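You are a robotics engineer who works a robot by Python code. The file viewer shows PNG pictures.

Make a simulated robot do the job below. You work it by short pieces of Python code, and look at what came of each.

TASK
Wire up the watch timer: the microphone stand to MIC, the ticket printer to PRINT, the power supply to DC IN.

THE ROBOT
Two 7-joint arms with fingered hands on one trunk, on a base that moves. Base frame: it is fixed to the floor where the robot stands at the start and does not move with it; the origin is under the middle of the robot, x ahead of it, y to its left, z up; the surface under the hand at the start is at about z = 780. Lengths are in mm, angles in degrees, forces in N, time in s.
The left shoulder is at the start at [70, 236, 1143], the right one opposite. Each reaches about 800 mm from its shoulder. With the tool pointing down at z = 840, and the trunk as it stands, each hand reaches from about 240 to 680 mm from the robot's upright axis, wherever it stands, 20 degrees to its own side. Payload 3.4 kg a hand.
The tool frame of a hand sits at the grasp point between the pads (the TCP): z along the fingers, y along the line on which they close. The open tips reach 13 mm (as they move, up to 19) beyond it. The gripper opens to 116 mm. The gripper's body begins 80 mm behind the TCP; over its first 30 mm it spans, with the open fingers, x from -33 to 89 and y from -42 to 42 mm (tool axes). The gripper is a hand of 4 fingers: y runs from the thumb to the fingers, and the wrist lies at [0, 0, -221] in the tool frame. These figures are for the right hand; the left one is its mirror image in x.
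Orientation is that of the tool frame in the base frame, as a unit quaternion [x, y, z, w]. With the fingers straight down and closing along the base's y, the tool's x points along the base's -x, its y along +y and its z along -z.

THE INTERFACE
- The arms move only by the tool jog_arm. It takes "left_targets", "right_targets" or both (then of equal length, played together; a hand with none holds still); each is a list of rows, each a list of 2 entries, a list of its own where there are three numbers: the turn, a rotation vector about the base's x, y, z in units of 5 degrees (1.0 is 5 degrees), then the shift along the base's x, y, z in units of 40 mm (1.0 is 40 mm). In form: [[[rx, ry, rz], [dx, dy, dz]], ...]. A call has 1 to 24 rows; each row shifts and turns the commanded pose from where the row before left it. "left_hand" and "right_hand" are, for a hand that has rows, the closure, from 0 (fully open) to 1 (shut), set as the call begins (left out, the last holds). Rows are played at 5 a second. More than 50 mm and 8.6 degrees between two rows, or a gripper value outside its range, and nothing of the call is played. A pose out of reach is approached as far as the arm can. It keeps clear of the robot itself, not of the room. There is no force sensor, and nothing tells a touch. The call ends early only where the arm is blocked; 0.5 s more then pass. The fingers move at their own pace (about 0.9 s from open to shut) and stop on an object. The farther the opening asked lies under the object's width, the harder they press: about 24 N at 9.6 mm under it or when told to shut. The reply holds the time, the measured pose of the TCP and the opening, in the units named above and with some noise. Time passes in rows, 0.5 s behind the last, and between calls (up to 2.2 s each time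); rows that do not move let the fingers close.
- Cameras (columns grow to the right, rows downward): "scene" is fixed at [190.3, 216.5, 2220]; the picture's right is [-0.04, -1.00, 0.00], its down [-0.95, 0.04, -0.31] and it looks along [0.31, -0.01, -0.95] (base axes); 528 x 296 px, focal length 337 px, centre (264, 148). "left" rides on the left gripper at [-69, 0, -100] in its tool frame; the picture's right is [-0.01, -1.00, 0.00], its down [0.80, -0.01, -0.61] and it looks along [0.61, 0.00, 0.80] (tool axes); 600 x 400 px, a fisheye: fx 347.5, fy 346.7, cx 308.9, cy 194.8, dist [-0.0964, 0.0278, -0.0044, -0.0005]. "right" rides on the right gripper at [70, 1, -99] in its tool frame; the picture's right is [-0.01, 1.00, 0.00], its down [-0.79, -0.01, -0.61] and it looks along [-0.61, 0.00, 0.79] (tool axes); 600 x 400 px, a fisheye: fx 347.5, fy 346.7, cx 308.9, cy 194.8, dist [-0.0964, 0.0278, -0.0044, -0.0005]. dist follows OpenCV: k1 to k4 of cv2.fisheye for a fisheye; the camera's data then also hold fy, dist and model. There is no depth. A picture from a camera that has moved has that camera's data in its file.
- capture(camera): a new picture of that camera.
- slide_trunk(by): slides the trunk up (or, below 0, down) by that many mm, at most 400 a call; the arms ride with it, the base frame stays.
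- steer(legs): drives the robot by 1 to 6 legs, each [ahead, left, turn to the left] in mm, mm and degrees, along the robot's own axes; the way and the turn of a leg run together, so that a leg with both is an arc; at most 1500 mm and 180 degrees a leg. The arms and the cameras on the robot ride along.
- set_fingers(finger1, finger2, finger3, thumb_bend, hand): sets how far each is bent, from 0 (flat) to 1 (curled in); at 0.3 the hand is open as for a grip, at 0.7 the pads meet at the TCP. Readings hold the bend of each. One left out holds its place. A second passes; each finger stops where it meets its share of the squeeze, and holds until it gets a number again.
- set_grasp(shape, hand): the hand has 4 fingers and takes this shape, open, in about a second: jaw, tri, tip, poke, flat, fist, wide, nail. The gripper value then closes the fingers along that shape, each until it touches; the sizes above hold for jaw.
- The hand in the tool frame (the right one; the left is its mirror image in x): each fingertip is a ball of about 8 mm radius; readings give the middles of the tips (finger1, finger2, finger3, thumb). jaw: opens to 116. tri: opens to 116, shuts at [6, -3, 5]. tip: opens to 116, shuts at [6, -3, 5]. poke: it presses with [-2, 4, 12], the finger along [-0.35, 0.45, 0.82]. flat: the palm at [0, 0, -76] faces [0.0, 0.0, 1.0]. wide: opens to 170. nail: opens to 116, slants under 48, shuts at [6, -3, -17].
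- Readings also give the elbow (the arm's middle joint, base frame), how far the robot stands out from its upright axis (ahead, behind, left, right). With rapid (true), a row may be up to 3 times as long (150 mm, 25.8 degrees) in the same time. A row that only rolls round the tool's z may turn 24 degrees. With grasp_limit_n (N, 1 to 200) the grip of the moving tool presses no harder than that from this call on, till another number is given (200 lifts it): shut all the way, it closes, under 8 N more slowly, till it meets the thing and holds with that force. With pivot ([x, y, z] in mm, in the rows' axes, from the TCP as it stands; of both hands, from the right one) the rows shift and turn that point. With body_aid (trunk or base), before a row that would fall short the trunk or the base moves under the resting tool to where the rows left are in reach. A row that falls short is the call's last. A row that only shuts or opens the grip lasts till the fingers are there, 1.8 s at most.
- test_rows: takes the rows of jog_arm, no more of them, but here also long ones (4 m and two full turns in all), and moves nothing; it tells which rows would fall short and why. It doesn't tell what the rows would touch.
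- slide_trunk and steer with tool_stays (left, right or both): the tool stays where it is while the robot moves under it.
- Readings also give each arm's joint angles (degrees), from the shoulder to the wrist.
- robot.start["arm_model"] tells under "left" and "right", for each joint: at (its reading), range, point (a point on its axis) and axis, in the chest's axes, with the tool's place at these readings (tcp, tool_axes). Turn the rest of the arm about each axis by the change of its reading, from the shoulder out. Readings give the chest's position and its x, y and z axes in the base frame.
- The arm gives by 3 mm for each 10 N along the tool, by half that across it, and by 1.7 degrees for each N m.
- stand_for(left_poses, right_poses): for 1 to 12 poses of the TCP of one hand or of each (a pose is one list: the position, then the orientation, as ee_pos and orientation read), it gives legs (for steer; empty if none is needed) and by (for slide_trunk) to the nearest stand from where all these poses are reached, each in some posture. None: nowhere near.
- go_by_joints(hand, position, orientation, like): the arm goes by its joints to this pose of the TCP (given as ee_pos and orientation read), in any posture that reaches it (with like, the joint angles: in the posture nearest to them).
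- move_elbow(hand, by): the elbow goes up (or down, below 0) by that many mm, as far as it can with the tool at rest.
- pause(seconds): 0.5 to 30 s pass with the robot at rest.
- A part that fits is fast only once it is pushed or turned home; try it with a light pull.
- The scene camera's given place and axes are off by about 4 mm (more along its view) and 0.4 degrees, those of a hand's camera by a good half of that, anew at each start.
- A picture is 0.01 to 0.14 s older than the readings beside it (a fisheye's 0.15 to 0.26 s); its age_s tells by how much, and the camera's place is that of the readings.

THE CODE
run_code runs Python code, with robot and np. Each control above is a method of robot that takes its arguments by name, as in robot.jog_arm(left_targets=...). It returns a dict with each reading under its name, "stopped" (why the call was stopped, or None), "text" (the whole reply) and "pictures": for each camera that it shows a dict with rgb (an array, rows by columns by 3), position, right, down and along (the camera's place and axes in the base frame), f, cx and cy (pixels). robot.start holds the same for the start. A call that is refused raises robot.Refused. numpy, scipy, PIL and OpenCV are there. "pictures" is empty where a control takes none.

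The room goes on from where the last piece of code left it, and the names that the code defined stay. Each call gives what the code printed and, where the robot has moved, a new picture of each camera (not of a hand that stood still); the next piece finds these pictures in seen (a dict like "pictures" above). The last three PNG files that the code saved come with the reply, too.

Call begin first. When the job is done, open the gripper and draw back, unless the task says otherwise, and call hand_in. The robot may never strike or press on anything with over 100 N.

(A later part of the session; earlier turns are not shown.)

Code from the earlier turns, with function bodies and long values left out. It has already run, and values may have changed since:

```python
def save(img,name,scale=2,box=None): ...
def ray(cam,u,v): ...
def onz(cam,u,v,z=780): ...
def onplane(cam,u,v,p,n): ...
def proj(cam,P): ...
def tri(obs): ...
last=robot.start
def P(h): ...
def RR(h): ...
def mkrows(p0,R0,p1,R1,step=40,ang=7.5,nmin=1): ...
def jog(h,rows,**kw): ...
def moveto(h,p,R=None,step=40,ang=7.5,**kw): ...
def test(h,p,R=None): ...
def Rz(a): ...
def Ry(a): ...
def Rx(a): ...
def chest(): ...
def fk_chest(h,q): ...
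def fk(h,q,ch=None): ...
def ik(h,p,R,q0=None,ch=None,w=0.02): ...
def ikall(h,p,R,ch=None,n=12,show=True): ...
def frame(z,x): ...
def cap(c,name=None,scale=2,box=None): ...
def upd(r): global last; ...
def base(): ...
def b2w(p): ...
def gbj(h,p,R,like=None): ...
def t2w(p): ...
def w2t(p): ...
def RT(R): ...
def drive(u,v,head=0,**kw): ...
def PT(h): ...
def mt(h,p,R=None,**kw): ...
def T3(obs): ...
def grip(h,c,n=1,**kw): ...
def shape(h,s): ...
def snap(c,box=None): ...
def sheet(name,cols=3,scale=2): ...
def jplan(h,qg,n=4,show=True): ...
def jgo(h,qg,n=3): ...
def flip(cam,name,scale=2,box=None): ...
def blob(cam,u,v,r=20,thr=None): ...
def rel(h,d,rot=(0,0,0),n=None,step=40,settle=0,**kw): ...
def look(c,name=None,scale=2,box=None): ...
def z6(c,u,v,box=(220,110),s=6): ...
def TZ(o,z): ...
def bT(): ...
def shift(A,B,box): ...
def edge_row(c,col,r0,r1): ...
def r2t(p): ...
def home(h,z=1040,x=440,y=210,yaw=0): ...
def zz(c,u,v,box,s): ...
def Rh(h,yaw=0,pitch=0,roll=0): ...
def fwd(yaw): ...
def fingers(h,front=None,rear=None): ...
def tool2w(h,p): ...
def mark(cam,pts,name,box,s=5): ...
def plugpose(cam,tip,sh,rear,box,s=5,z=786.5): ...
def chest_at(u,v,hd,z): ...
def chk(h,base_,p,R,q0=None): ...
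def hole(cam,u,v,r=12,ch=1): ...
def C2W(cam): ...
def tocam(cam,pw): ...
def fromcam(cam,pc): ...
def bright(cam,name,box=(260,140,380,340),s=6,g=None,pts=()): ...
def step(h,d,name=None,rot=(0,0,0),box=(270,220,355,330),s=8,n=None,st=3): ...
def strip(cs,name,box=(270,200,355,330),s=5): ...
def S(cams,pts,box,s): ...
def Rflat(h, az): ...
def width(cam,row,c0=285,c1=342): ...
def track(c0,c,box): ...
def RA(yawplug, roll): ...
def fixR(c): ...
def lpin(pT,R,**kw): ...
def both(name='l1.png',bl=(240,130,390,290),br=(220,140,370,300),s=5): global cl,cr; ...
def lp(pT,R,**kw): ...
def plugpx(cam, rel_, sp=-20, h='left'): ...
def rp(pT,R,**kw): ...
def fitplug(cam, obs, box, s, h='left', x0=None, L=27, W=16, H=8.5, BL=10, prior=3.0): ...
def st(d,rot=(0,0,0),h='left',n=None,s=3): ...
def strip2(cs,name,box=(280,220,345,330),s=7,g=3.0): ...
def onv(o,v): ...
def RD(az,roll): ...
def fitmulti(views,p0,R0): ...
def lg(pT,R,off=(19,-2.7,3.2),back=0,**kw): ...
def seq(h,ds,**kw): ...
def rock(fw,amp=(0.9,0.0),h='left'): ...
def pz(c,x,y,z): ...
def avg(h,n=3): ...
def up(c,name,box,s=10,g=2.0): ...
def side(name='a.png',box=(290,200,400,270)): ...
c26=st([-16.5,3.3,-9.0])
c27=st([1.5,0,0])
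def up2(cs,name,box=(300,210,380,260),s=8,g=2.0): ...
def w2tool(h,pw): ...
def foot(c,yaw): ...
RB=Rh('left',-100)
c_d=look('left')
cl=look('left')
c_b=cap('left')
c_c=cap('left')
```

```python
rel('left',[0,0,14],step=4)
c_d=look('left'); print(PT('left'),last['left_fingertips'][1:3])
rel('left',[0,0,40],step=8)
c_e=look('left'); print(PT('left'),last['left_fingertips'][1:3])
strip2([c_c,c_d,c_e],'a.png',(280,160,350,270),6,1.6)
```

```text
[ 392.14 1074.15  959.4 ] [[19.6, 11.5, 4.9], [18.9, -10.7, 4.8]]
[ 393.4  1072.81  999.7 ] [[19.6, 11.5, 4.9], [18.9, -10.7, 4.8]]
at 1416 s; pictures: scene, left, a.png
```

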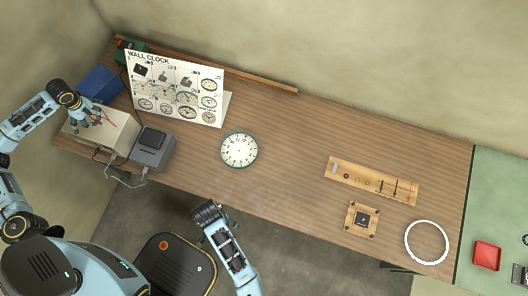

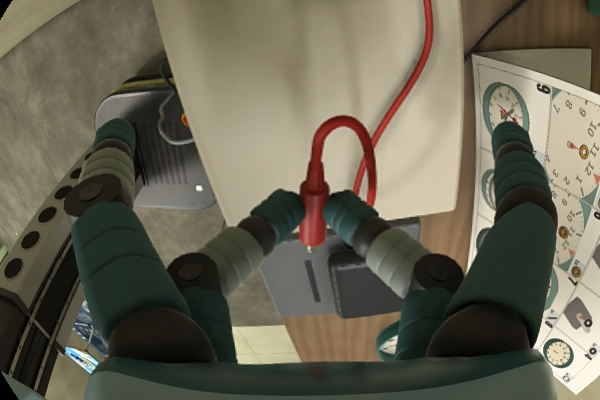

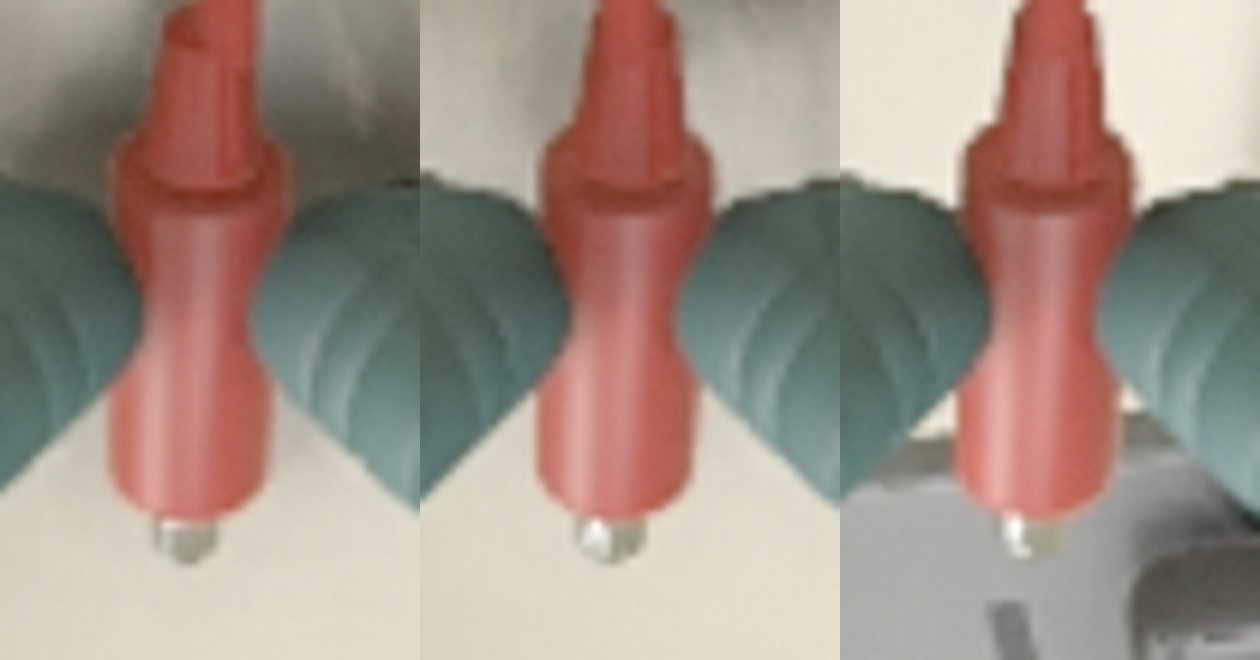

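```python
upd(robot.slide_trunk(by=120))
mt('left',[380,1110,1130],Rh('left',-50),step=12,ang=4)
print(last['left_fingertips'][1:3],w2t(last['left_elbow']))
cl=look('left'); cs=cap('scene')
bright(cs,'a.png',(20,40,180,190),5,1.2)
for b in [(-230,740,0),(-260,750,0)]:
    chk('left',(*b,1326),(220,1240,1160),Rh('left',0),np.array(last['left_joint angles']))
    chk('left',(*b,1206),(262,1183,826),Rh('left',0),np.array(last['left_joint angles']))
```

```text
left T [ 379.98 1111.35 1130.5 ] err [-0.02  1.35  0.5 ] ang 0.14 j [88.6, 81.0, -83.5, 91.5, 89.8, -95.1, -117.5] elbowT [  86.62 1201.72 1328.  ]
[[19.6, 11.5, 4.9], [18.9, -10.7, 4.8]] [  86.62 1201.72 1328.  ]
left (-230, 740, 0, 1326) (220, 1240, 1160) q [ 96.  79. -87.  84.  90. -99. -85.] err 0.0 mg 16 elbow [ -81. 1239. 1336.]
left (-230, 740, 0, 1206) (262, 1183, 826) q [ 59.  62. -74.  73.  80. -74. -80.] err 0.0 mg 41 elbow [ -29. 1206. 1134.]
left (-260, 750, 0, 1326) (220, 1240, 1160) q [ 99.  72. -92.  77.  91. -97. -85.] err 0.0 mg 18 elbow [ -82. 1238. 1343.]
left (-260, 750, 0, 1206) (262, 1183, 826) q [ 62.  55. -76.  64.  80. -75. -82.] err 0.0 mg 40 elbow [ -31. 1196. 1129.]
at 1422 s; pictures: scene, right, left, a.png
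```

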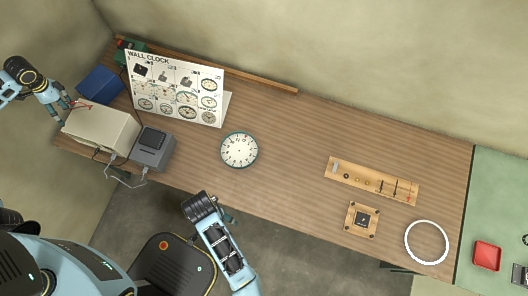

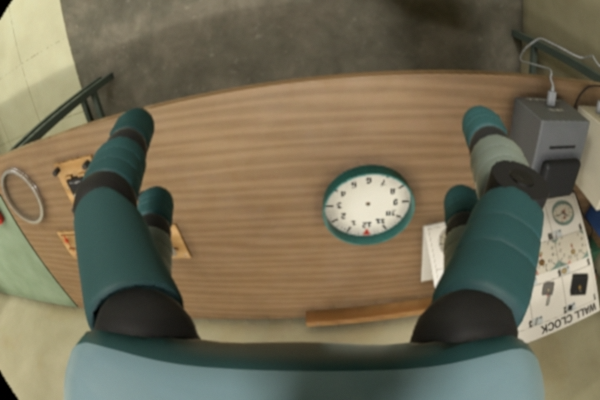

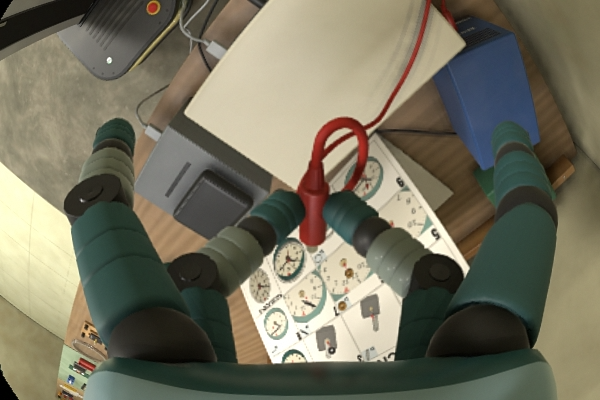

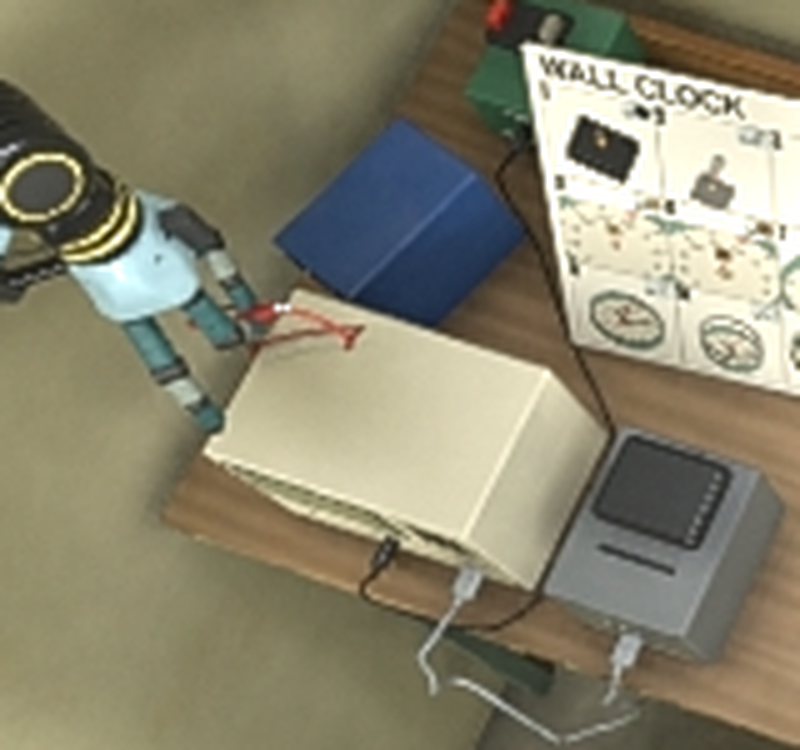

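```python
b=bT(); print(b)
dth=0-b[2]; dT=np.array([-232-b[0],740-b[1],0.]); dl=Rz(-(b[2]+dth/2)).apply(dT)
upd(robot.steer(legs=[[float(dl[0]),float(dl[1]),float(dth)]],tool_stays='left'))
print(last['stopped'],bT(),PT('left'),w2t(last['left_elbow']),last['left_fingertips'][1:3])
mt('left',[290,1225,1160],Rh('left',-15),step=10,ang=4)
print(last['left_fingertips'][1:3],w2t(last['left_elbow']),last['stands out'])
cl=look('left'); cs=cap('scene')
bright(cs,'a.png',(0,40,160,190),5,1.2)
```

```text
[-153.13  737.37  -12.2 ]
None [-236.17  741.73    0.  ] [ 384.55 1109.12 1130.  ] [  71.6  1116.05 1336.2 ] [[19.6, 11.5, 4.9], [18.9, -10.7, 4.8]]
left T [ 287.67 1226.75 1162.  ] err [-2.33  1.75  2.  ] ang 0.18 j [90.0, 63.2, -79.0, 65.7, 85.2, -99.9, -102.9] elbowT [ -16.73 1208.38 1332.1 ]
[[19.6, 11.5, 4.9], [18.9, -10.7, 4.8]] [ -16.73 1208.38 1332.1 ] [563.0, 263.0, 576.0, 531.0]
at 1429 s; pictures: scene, right, left, a.png
```

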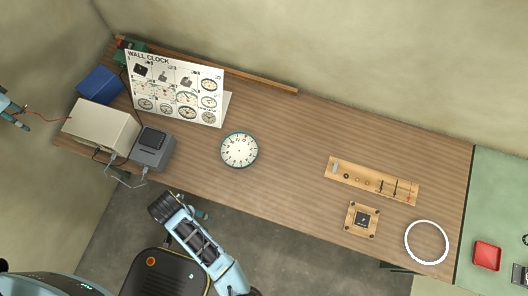

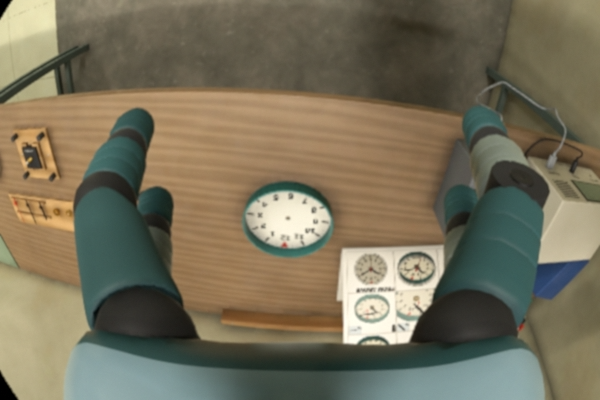

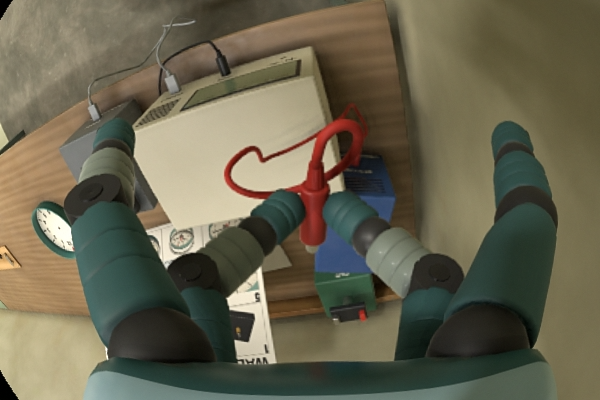

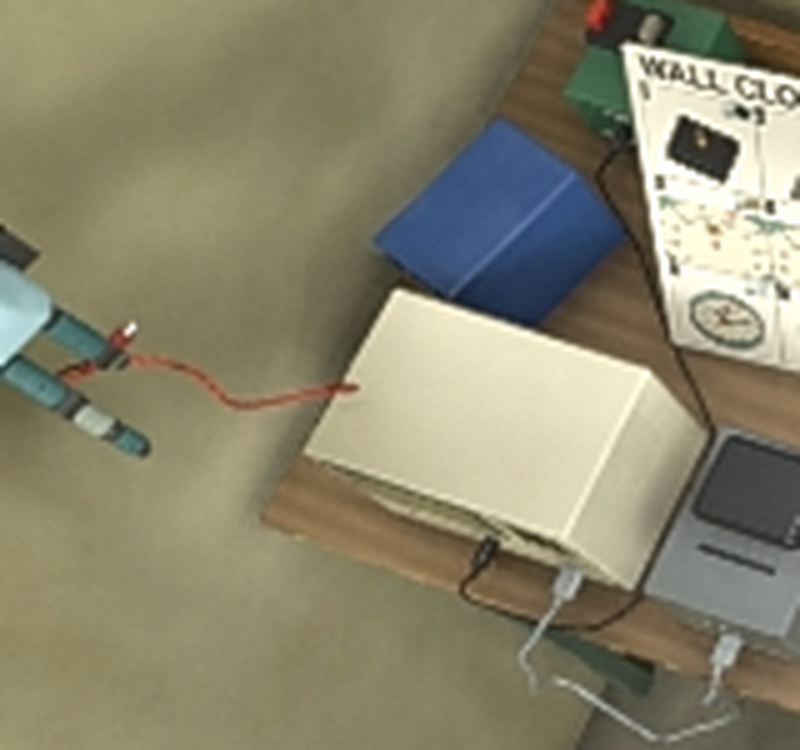

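```python
for px in [(385,5),(400,110),(415,230),(418,280)]: print(pz(cl,*px,781))
ql=np.array(last['left_joint angles'])
for b,p in [((-236,742,0,1326),(200,1240,1170)),((-330,745,0,1326),(110,1240,1100)),((-330,745,0,1180),(90,1240,900)),((-330,745,0,1180),(90,1220,840))]:
    chk('left',b,p,Rh('left',0),ql)
print(last['chest position'])
```

```text
[ 284.93 1339.19  781.  ]
[ 453.66 1332.26  781.  ]
[ 715.29 1337.33  781.  ]
[ 884.46 1340.29  781.  ]
left (-236, 742, 0, 1326) (200, 1240, 1170) q [  96.   81.  -85.   88.   90. -101.  -84.] err 0.0 mg 14 elbow [-100. 1245. 1335.]
left (-330, 745, 0, 1326) (110, 1240, 1100) q [ 78.  81. -78.  89.  88. -91. -83.] err 0.0 mg 24 elbow [-195. 1248. 1318.]
left (-330, 745, 0, 1180) (90, 1240, 900) q [ 58.  84. -66.  92.  87. -83. -82.] err 0.0 mg 32 elbow [-212. 1252. 1162.]
left (-330, 745, 0, 1180) (90, 1220, 840) q [ 49.  81. -65.  92.  83. -75. -79.] err 0.0 mg 40 elbow [-202. 1248. 1144.]
[44.4, 775.1, 1327.5]
at 1429 s; pictures: none, as the robot has not moved
```

```python
print(pz(cl,258,152,933),pz(cl,325,125,933),pz(cs,357/5,40+386/5,933))
mt('left',[250,1228,1165],Rh('left',0),step=10,ang=4)
upd(robot.steer(legs=[[-100,0,0]]))
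print(bT(),PT('left'),last['left_fingertips'][1:3],w2t(last['left_elbow']),last['stands out'])
cl=look('left'); cs=cap('scene')
bright(cs,'a.png',(0,40,160,190),5,1.2)
```

```text
[ 394.08 1144.52  933.  ] [ 380.74 1223.22  933.  ] [ 384.52 1205.25  933.  ]
left T [ 248.59 1226.7  1163.1 ] err [-1.41 -1.3  -1.9 ] ang 0.16 j [88.2, 72.5, -77.2, 78.8, 87.4, -100.3, -84.2] elbowT [ -55.   1228.07 1330.4 ]
[-334.97  743.38   -0.2 ] [ 151.43 1226.82 1163.9 ] [[19.6, 11.5, 4.9], [18.9, -10.7, 4.8]] [-153.53 1230.14 1332.9 ] [525.0, 263.0, 571.0, 531.0]
at 1432 s; pictures: scene, right, left, a.png
```

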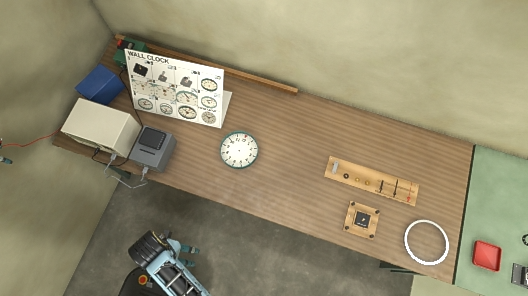

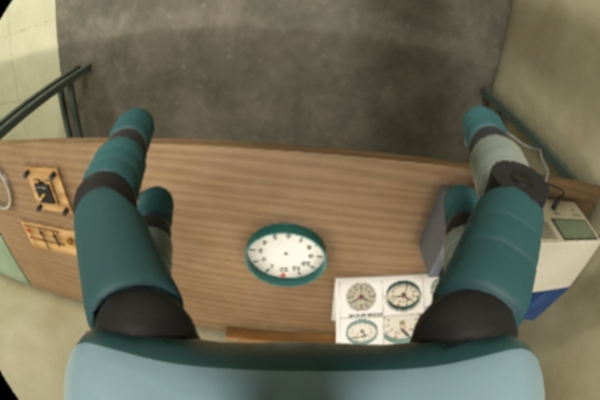

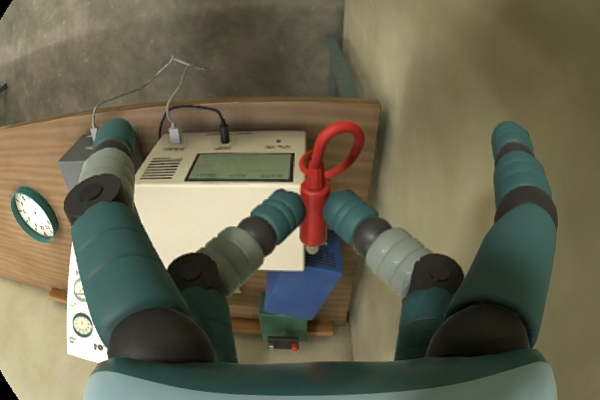

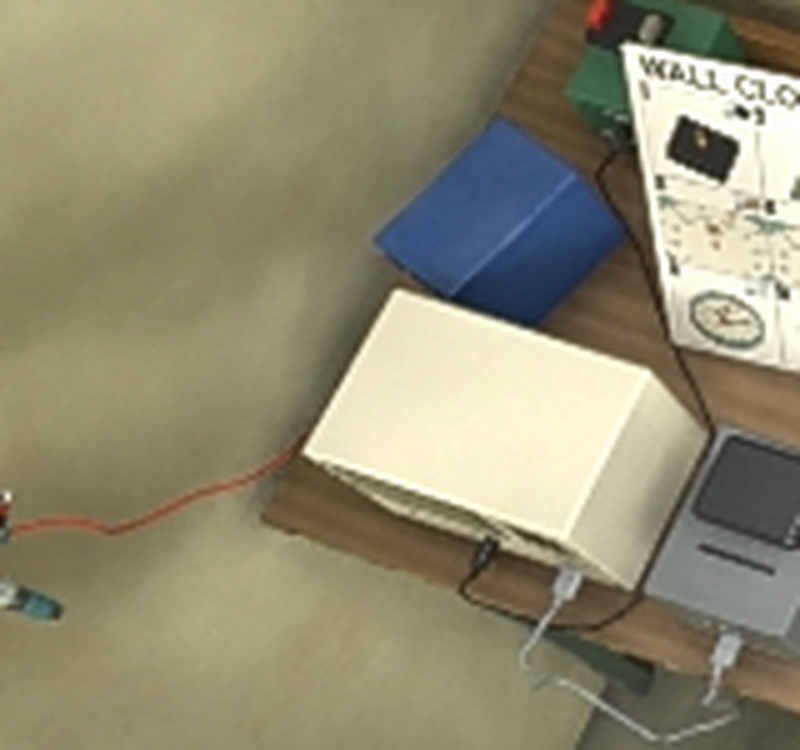

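```python
upd(robot.slide_trunk(by=-140))
RL=Rh('left',1.5)
mt('left',[120,1222,880],RL,step=12)
print(last['left_fingertips'][1:3],w2t(last['left_elbow']),last['stands out'])
cl=look('left'); cs=cap('scene'); clS1=cl
bright(cs,'a.png',(0,70,160,220),5,1.2)
```

```text
left T [ 120.39 1221.03  876.7 ] err [ 0.39 -0.97 -3.3 ] ang 0.19 j [71.1, 77.4, -82.8, 86.1, 86.4, -78.4, -79.5] elbowT [-179.24 1237.14 1162.3 ]
[[19.6, 11.5, 4.9], [18.9, -10.7, 4.8]] [-179.24 1237.14 1162.3 ] [495.0, 263.0, 566.0, 531.0]
at 1438 s; pictures: scene, right, left, a.png
```

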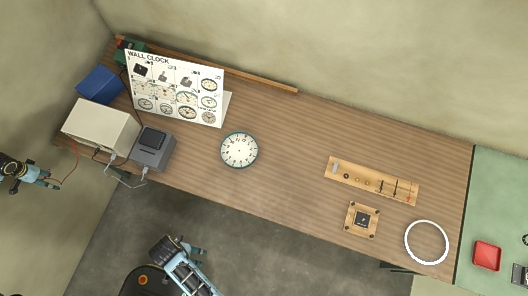

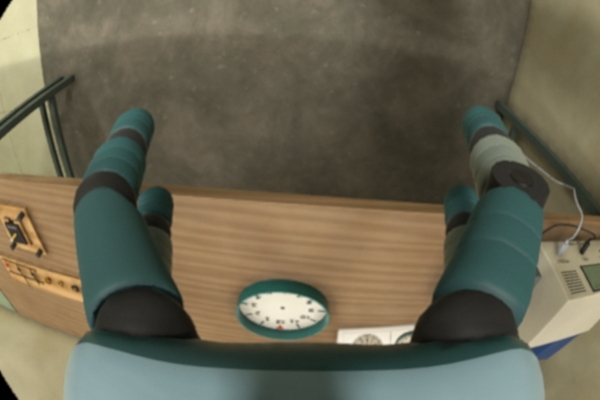

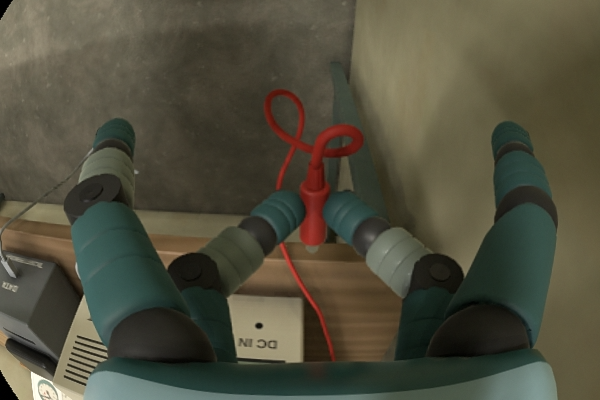

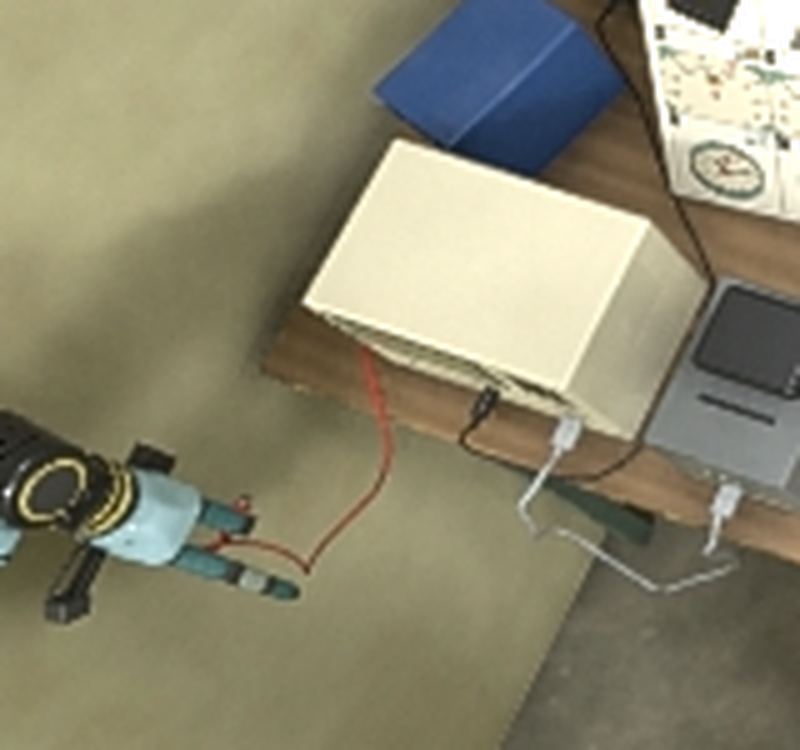

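```python
mt('left',[120,1190,865],RL,step=10)
upd(robot.steer(legs=[[85,0,0]])); print(bT(),PT('left'))
lp([235,1180,845],RL)
cl=look('left'); clS2=cl
print(last['left_fingertips'][1:3],w2t(last['left_elbow']))
q=proj(cl,t2w([322,1183,818.5])); print(q)
bright(cl,'a.png',(270,225,360,335),7)
bright(clS1,'b.png',(240,305,290,355),8)
```

```text
left T [ 119.18 1189.28  865.9 ] err [-0.82 -0.72  0.9 ] ang 0.33 j [69.6, 76.3, -82.9, 90.4, 85.1, -77.0, -73.9] elbowT [-174.82 1235.91 1156.2 ]
[-250.43  743.     -0.1 ] [ 203.94 1189.73  867.1 ]
left T [ 215.94 1178.85  851.7 ] err [-0.07 -0.65 -0.3 ] ang 0.24 j [68.6, 72.8, -83.3, 87.8, 84.3, -75.8, -73.0] elbowT [ -78.97 1228.46 1149.7 ]
[[19.6, 11.5, 4.9], [18.9, -10.7, 4.8]] [ -78.97 1228.46 1149.7 ]
[307.95 286.9 ]
at 1443 s; pictures: scene, right, left, a.png, b.png
```

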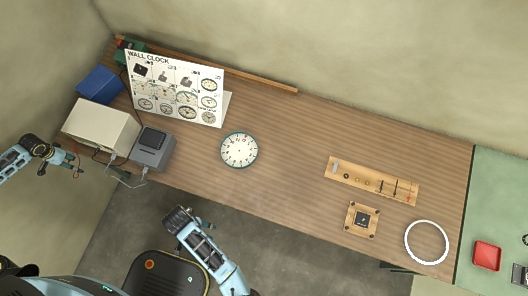

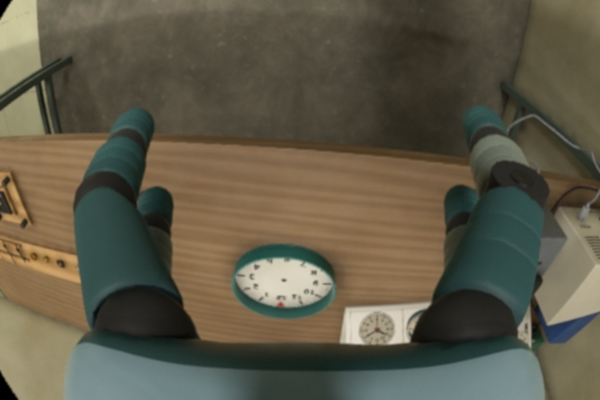

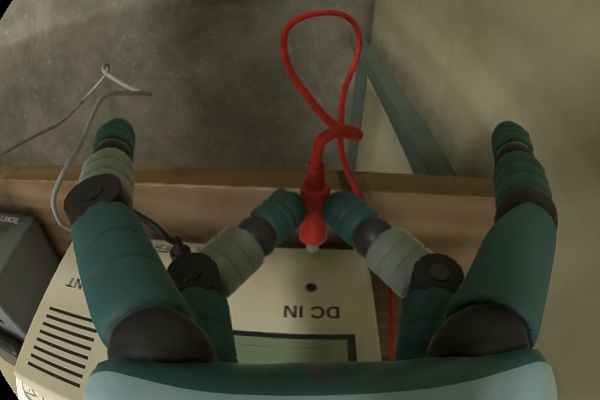

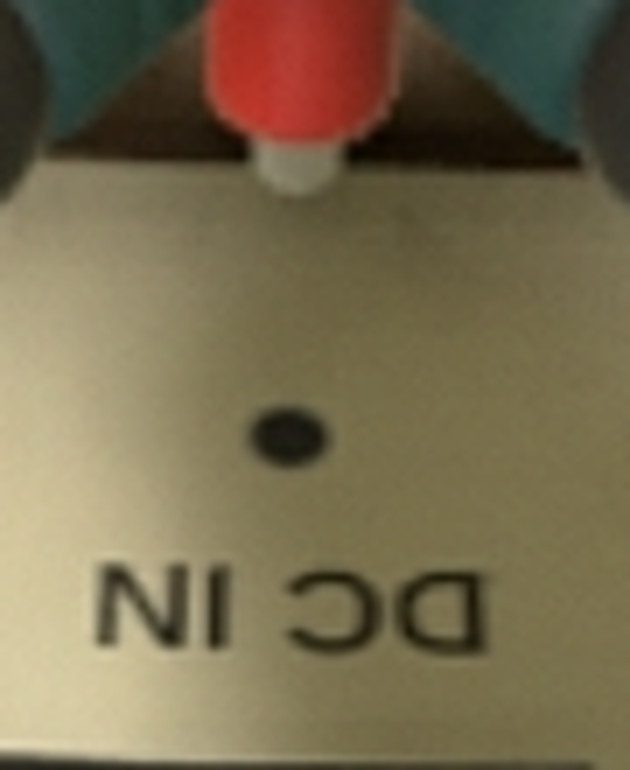

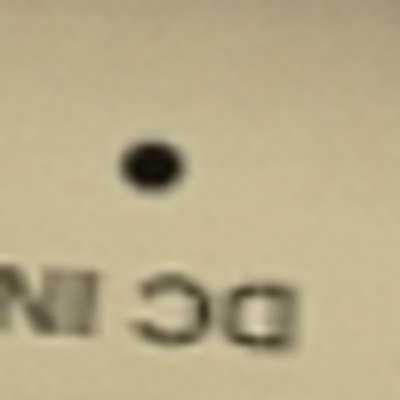

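```python
print(T3([(clS1,259.0,325.8),(clS2,311.3,287.4)]), pz(clS2,311.3,287.4,818.5))
lp([262,1180,832],RL)
lp([277,1180.3,821],RL)
d1=look('left')
print(w2t(tool2w('left',[19,0,7])),last['left_fingertips'][1:3])
bright(d1,'a.png',(280,170,350,310),7)
```

```text
(array([ 319.6 , 1185.19,  820.98]), [0.3, 0.3]) [ 322.43 1185.1   818.5 ]
left T [ 243.38 1179.45  837.8 ] err [ 0.38 -0.06 -1.2 ] ang 0.44 j [68.2, 66.2, -83.1, 78.7, 83.8, -75.6, -76.1] elbowT [ -52.66 1215.6  1141.4 ]
left T [ 259.3 1180.3  828.4] err [1.29 0.5  0.4 ] ang 0.19 j [67.9, 62.0, -82.9, 72.4, 83.7, -75.2, -77.8] elbowT [ -36.46 1203.74 1132.5 ]
[ 278.16 1180.96  821.79] [[19.6, 11.5, 4.9], [18.9, -10.7, 4.8]]
at 1445 s; pictures: scene, left, a.png
```

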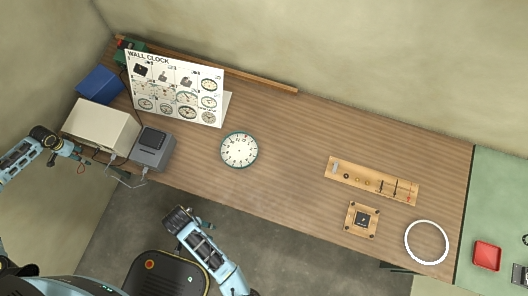

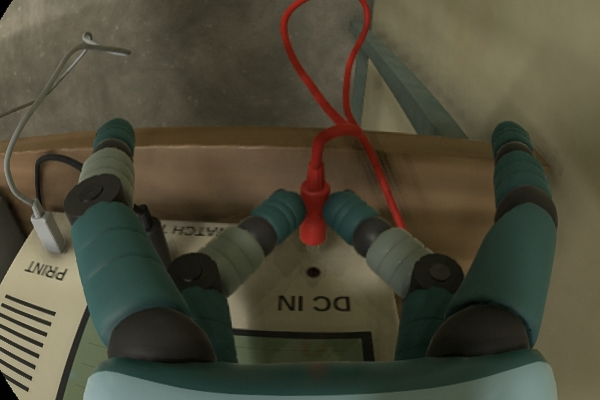

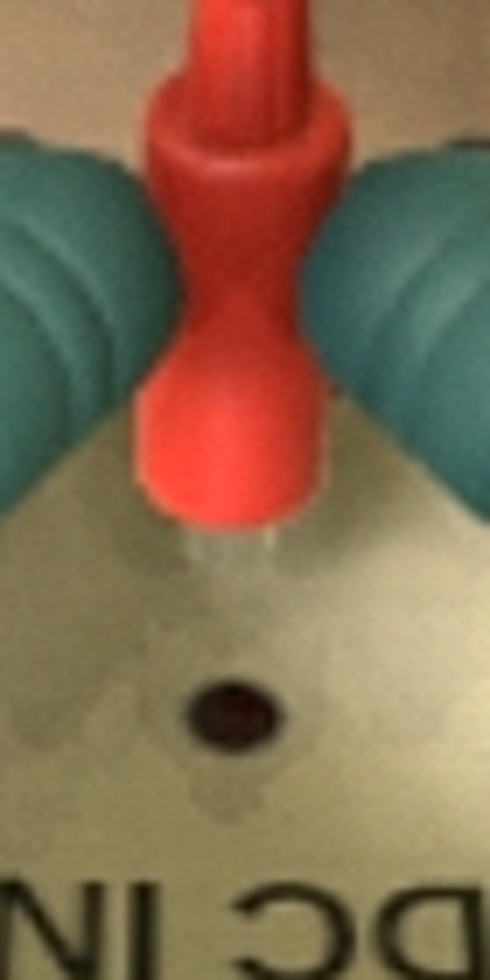

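```python
print(T3([(clS1,259.0,325.8),(clS2,311.3,287.4),(d1,313.4,272.4)]))
d2=st([6,0.3,0]); d3=st([4,0,0])
strip2([d1,d2,d3],'a.png',(290,225,340,295),8,1.6)
```

```text
(array([ 324.16, 1184.9 ,  818.36]), [0.2, 1.0, 0.7])
cmd [6, 0.3, 0] pinch [ 282.28 1180.79  820.09] [ 19.6  11.5   4.9  18.9 -10.7   4.8]
cmd [4, 0, 0] pinch [ 286.32 1181.14  821.69] [ 19.6  11.5   4.9  18.9 -10.7   4.8]
at 1448 s; pictures: scene, left, a.png
```

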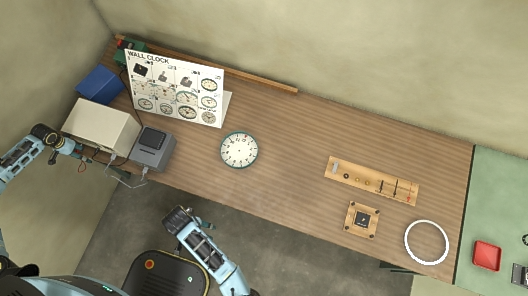

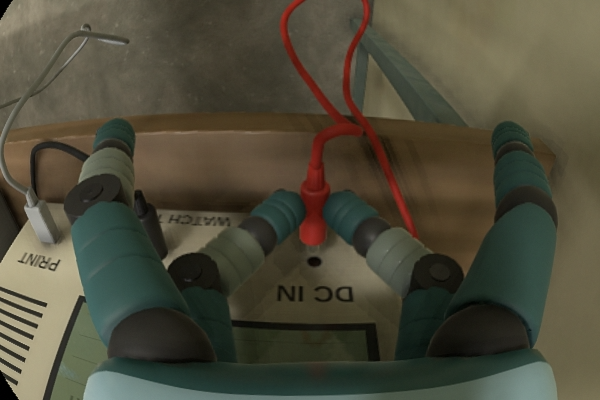

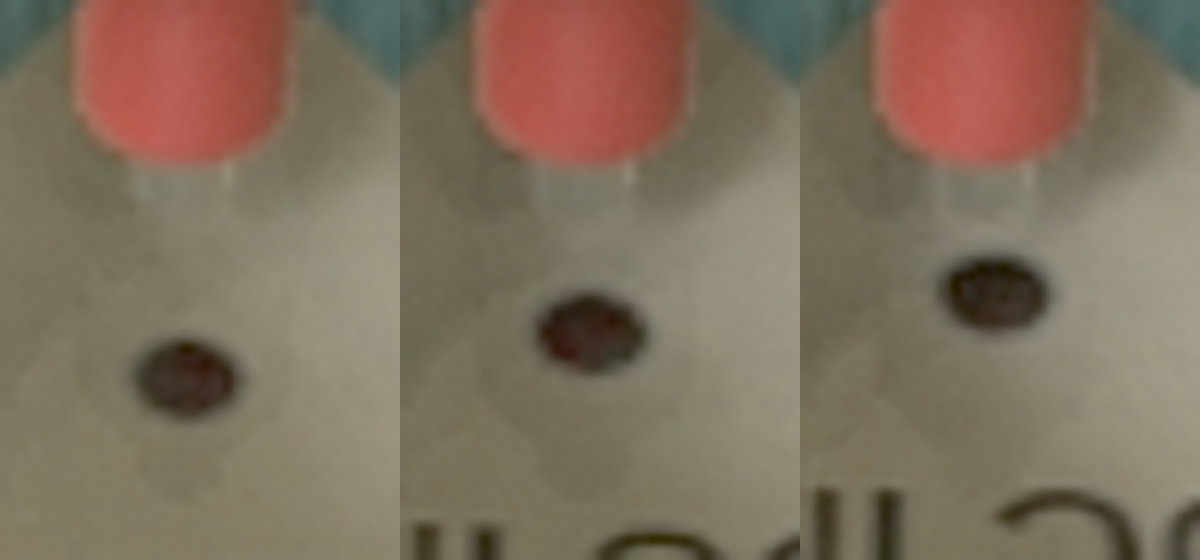

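```python
d4=st([4,0.9,0]); d5=st([2,0,0])
strip2([d3,d4,d5],'a.png',(290,215,340,285),8,1.6)
```

```text
cmd [4, 0.9, 0] pinch [ 291.29 1181.83  821.49] [ 19.6  11.5   4.9  18.9 -10.7   4.8]
cmd [2, 0, 0] pinch [ 293.61 1182.49  822.69] [ 19.6  11.5   4.9  18.9 -10.7   4.8]
at 1450 s; pictures: scene, left, a.png
```

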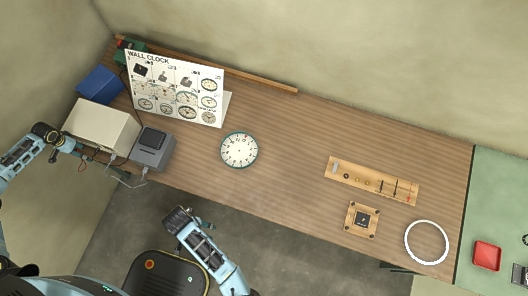

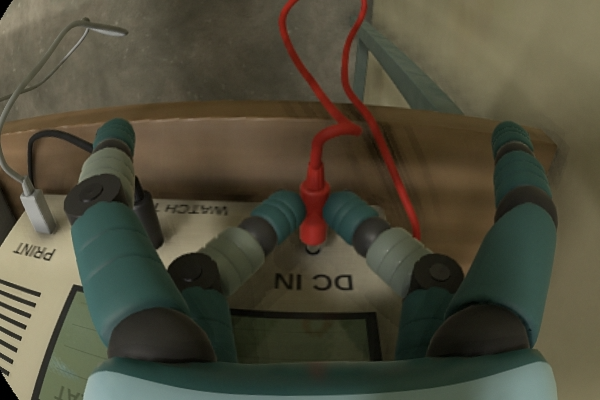

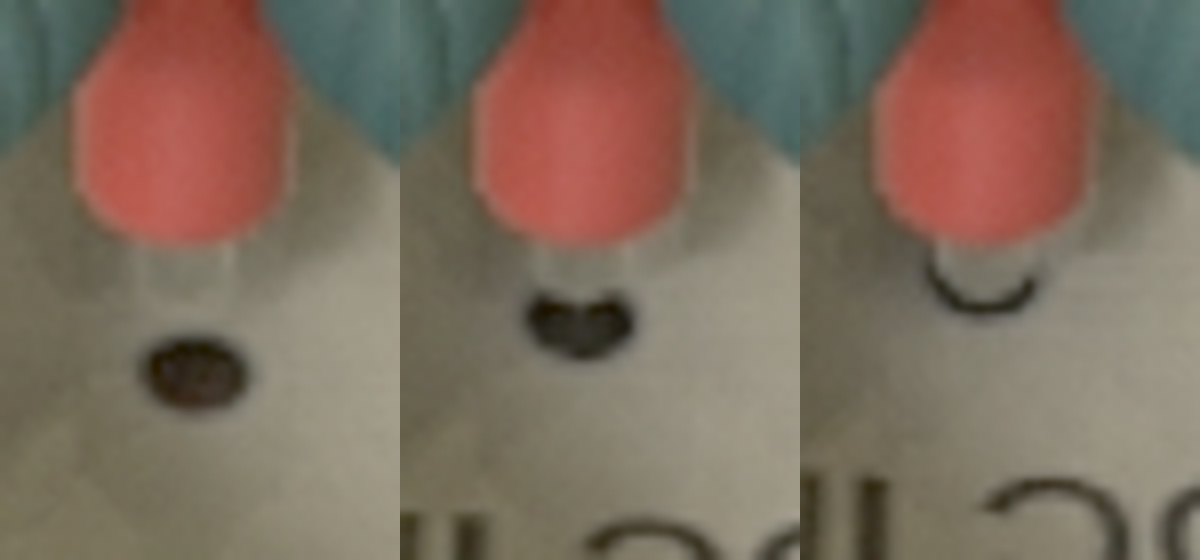

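```python
d6=st([1.5,0,0]); d7=st([1.5,0,0])
strip2([d5,d6,d7],'a.png',(290,175,340,280),8,1.6)
```

```text
cmd [1.5, 0, 0] pinch [ 296.5  1181.33  823.39] [ 19.6  11.5   4.9  18.9 -10.7   4.8]
cmd [1.5, 0, 0] pinch [ 296.19 1182.39  822.25] [ 19.6  11.5   4.9  18.9 -10.7   4.8]
at 1452 s; pictures: scene, a.png
```

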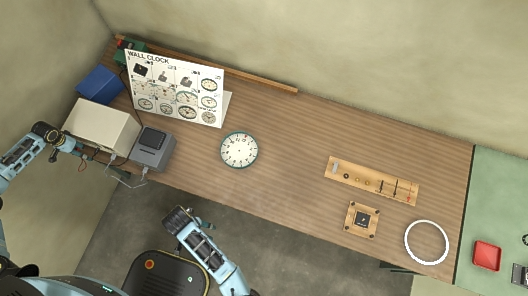

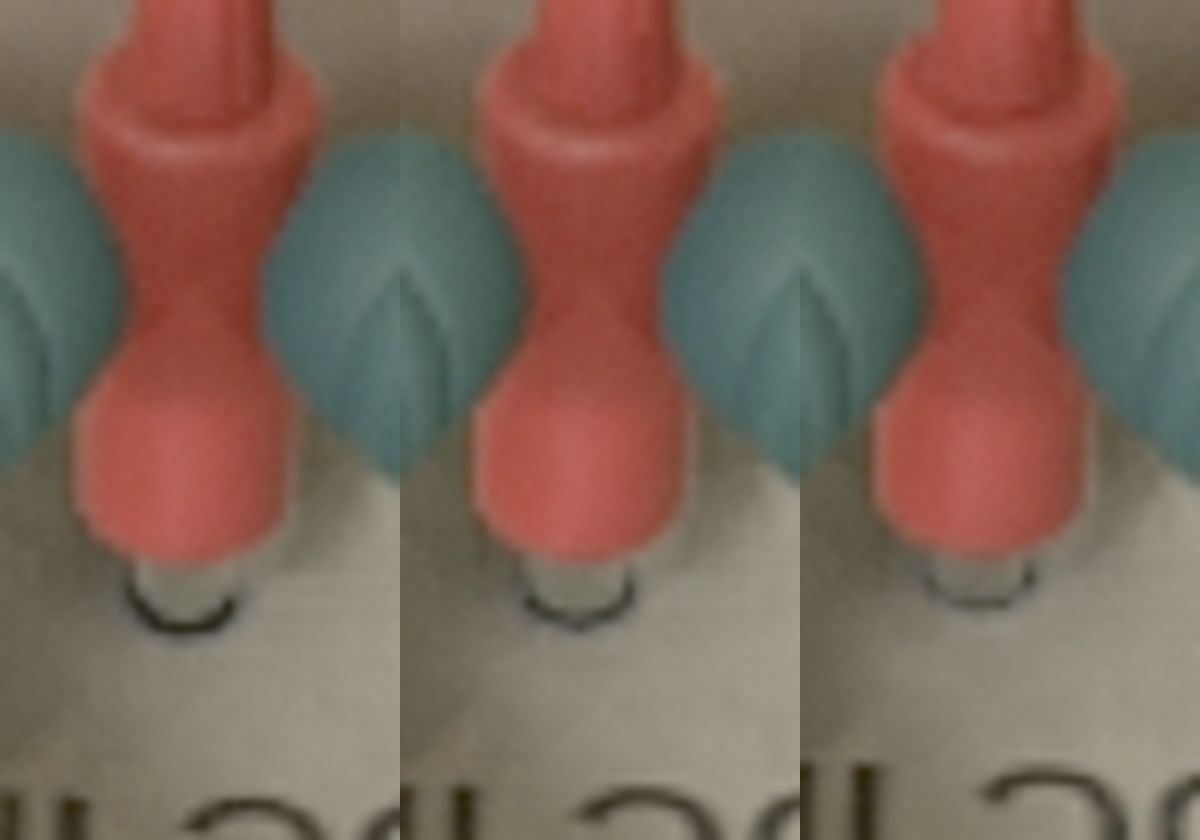

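```python
d8=st([1.5,0,-0.7])
strip2([d6,d7,d8],'a.png',(290,175,340,280),8,1.6)
```

```text
cmd [1.5, 0, -0.7] pinch [ 297.19 1182.02  821.65] [ 19.6  11.5   4.9  18.9 -10.7   4.8]
at 1453 s; pictures: scene, a.png
```

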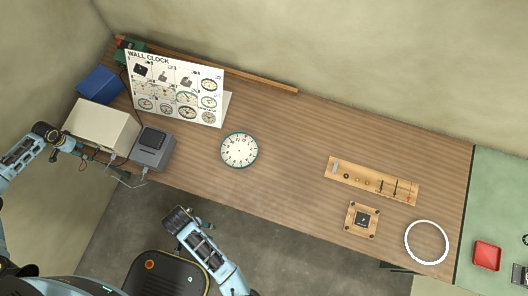

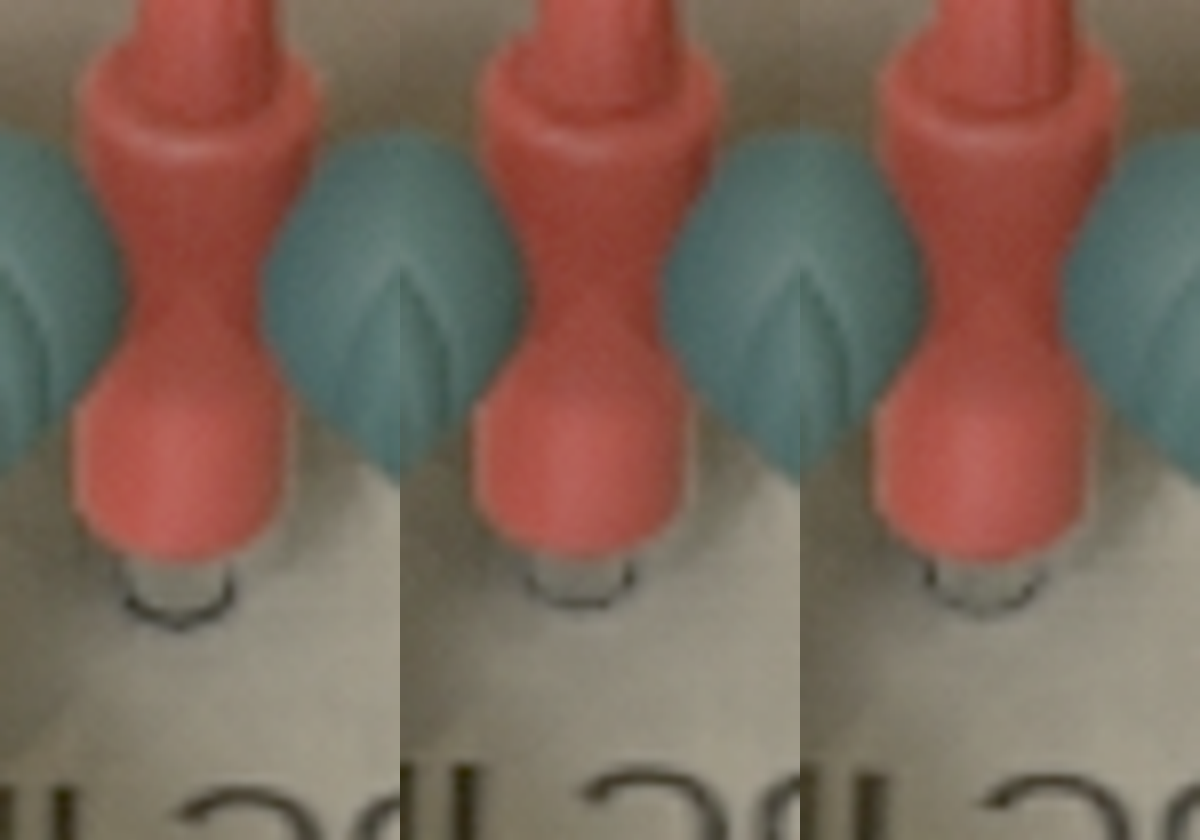

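```python
d9=st([1.5,0,0])
fingers('left',0.665,None)
d10=cap('left')
strip2([d8,d9,d10],'a.png',(290,160,340,280),7,1.6)
```

```text
cmd [1.5, 0, 0] pinch [ 296.91 1180.17  820.85] [ 19.6  11.5   4.9  18.9 -10.7   4.8]
left tips [[-18.3, 76.1, -0.1], [19.3, 14.9, 5.1], [19.0, -14.8, 5.0], [-19.2, -74.5, 1.1]] bend [0.19, 0.65, 0.66, 0.18] gap 135.4
at 1456 s; pictures: scene, a.png
```

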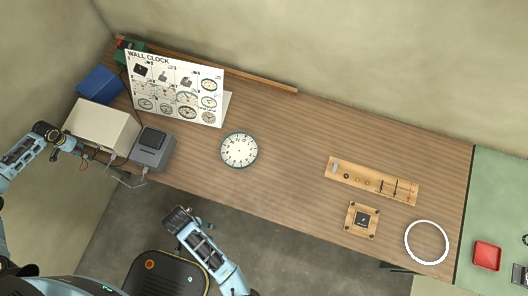

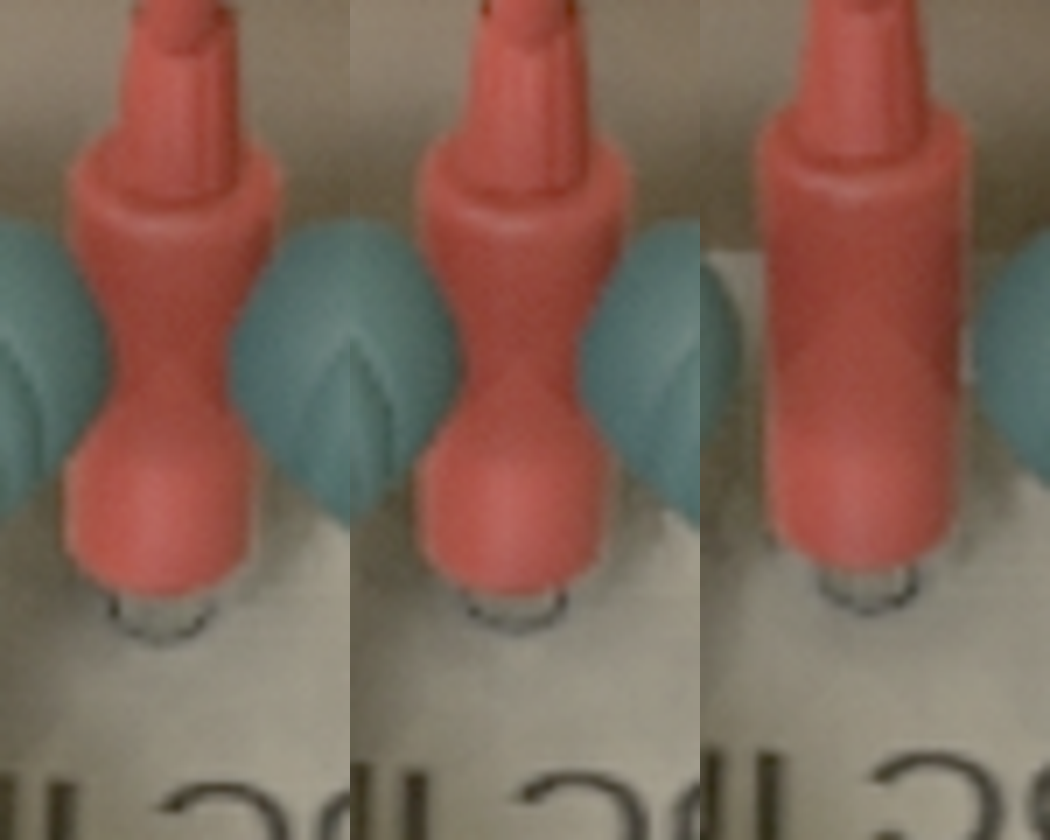

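```python
fingers('left',0.63,None)
print(w2t(tool2w('left',[19,0,7])))
d11=st([-16.5,0,-7.8])
strip2([c26,c27,d11],'a.png',(285,180,345,305),6,2.0)
```

```text
left tips [[-18.3, 76.1, -0.1], [18.7, 18.1, 5.1], [18.8, -18.3, 5.2], [-19.2, -74.5, 1.1]] bend [0.19, 0.63, 0.63, 0.18] gap 135.4
[ 298.47 1181.17  822.29]
cmd [-16.5, 0, -7.8] pinch [ 283.39 1181.    813.43] [ 18.7  18.1   5.1  18.8 -18.3   5.2]
at 1459 s; pictures: scene, left, a.png
```

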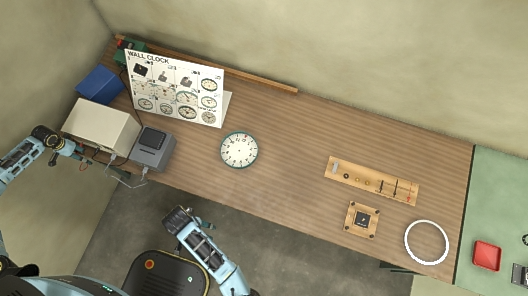

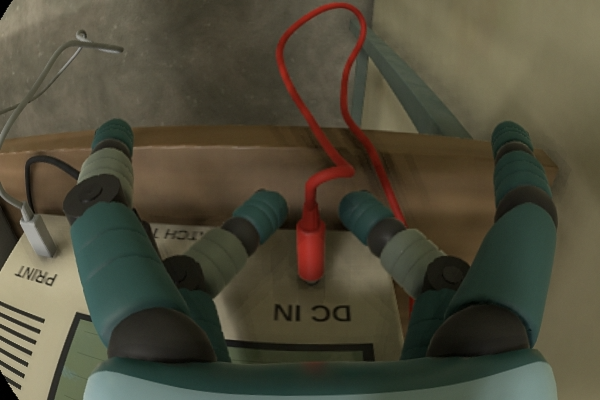

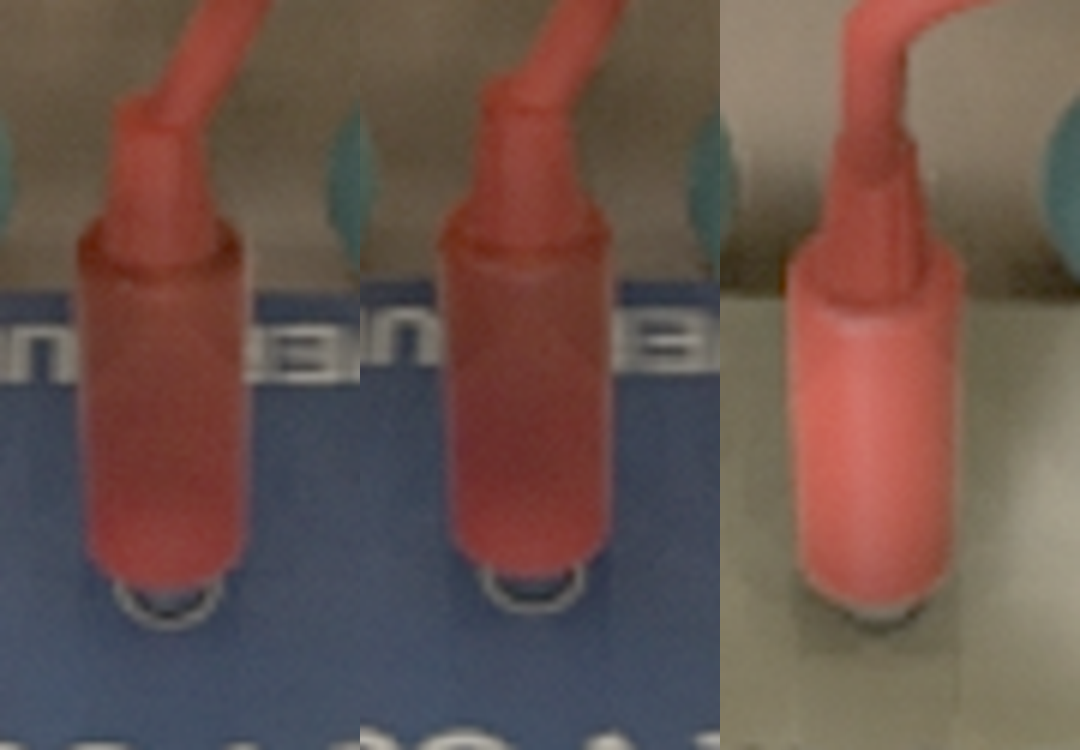

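```python
d12=st([2.0,-1.0,2.8])
strip2([c27,d11,d12],'a.png',(285,180,345,305),6,2.0)
```

```text
cmd [2.0, -1.0, 2.8] pinch [ 286.77 1181.09  816.43] [ 18.7  18.1   5.1  18.8 -18.3   5.2]
at 1460 s; pictures: scene, a.png
```

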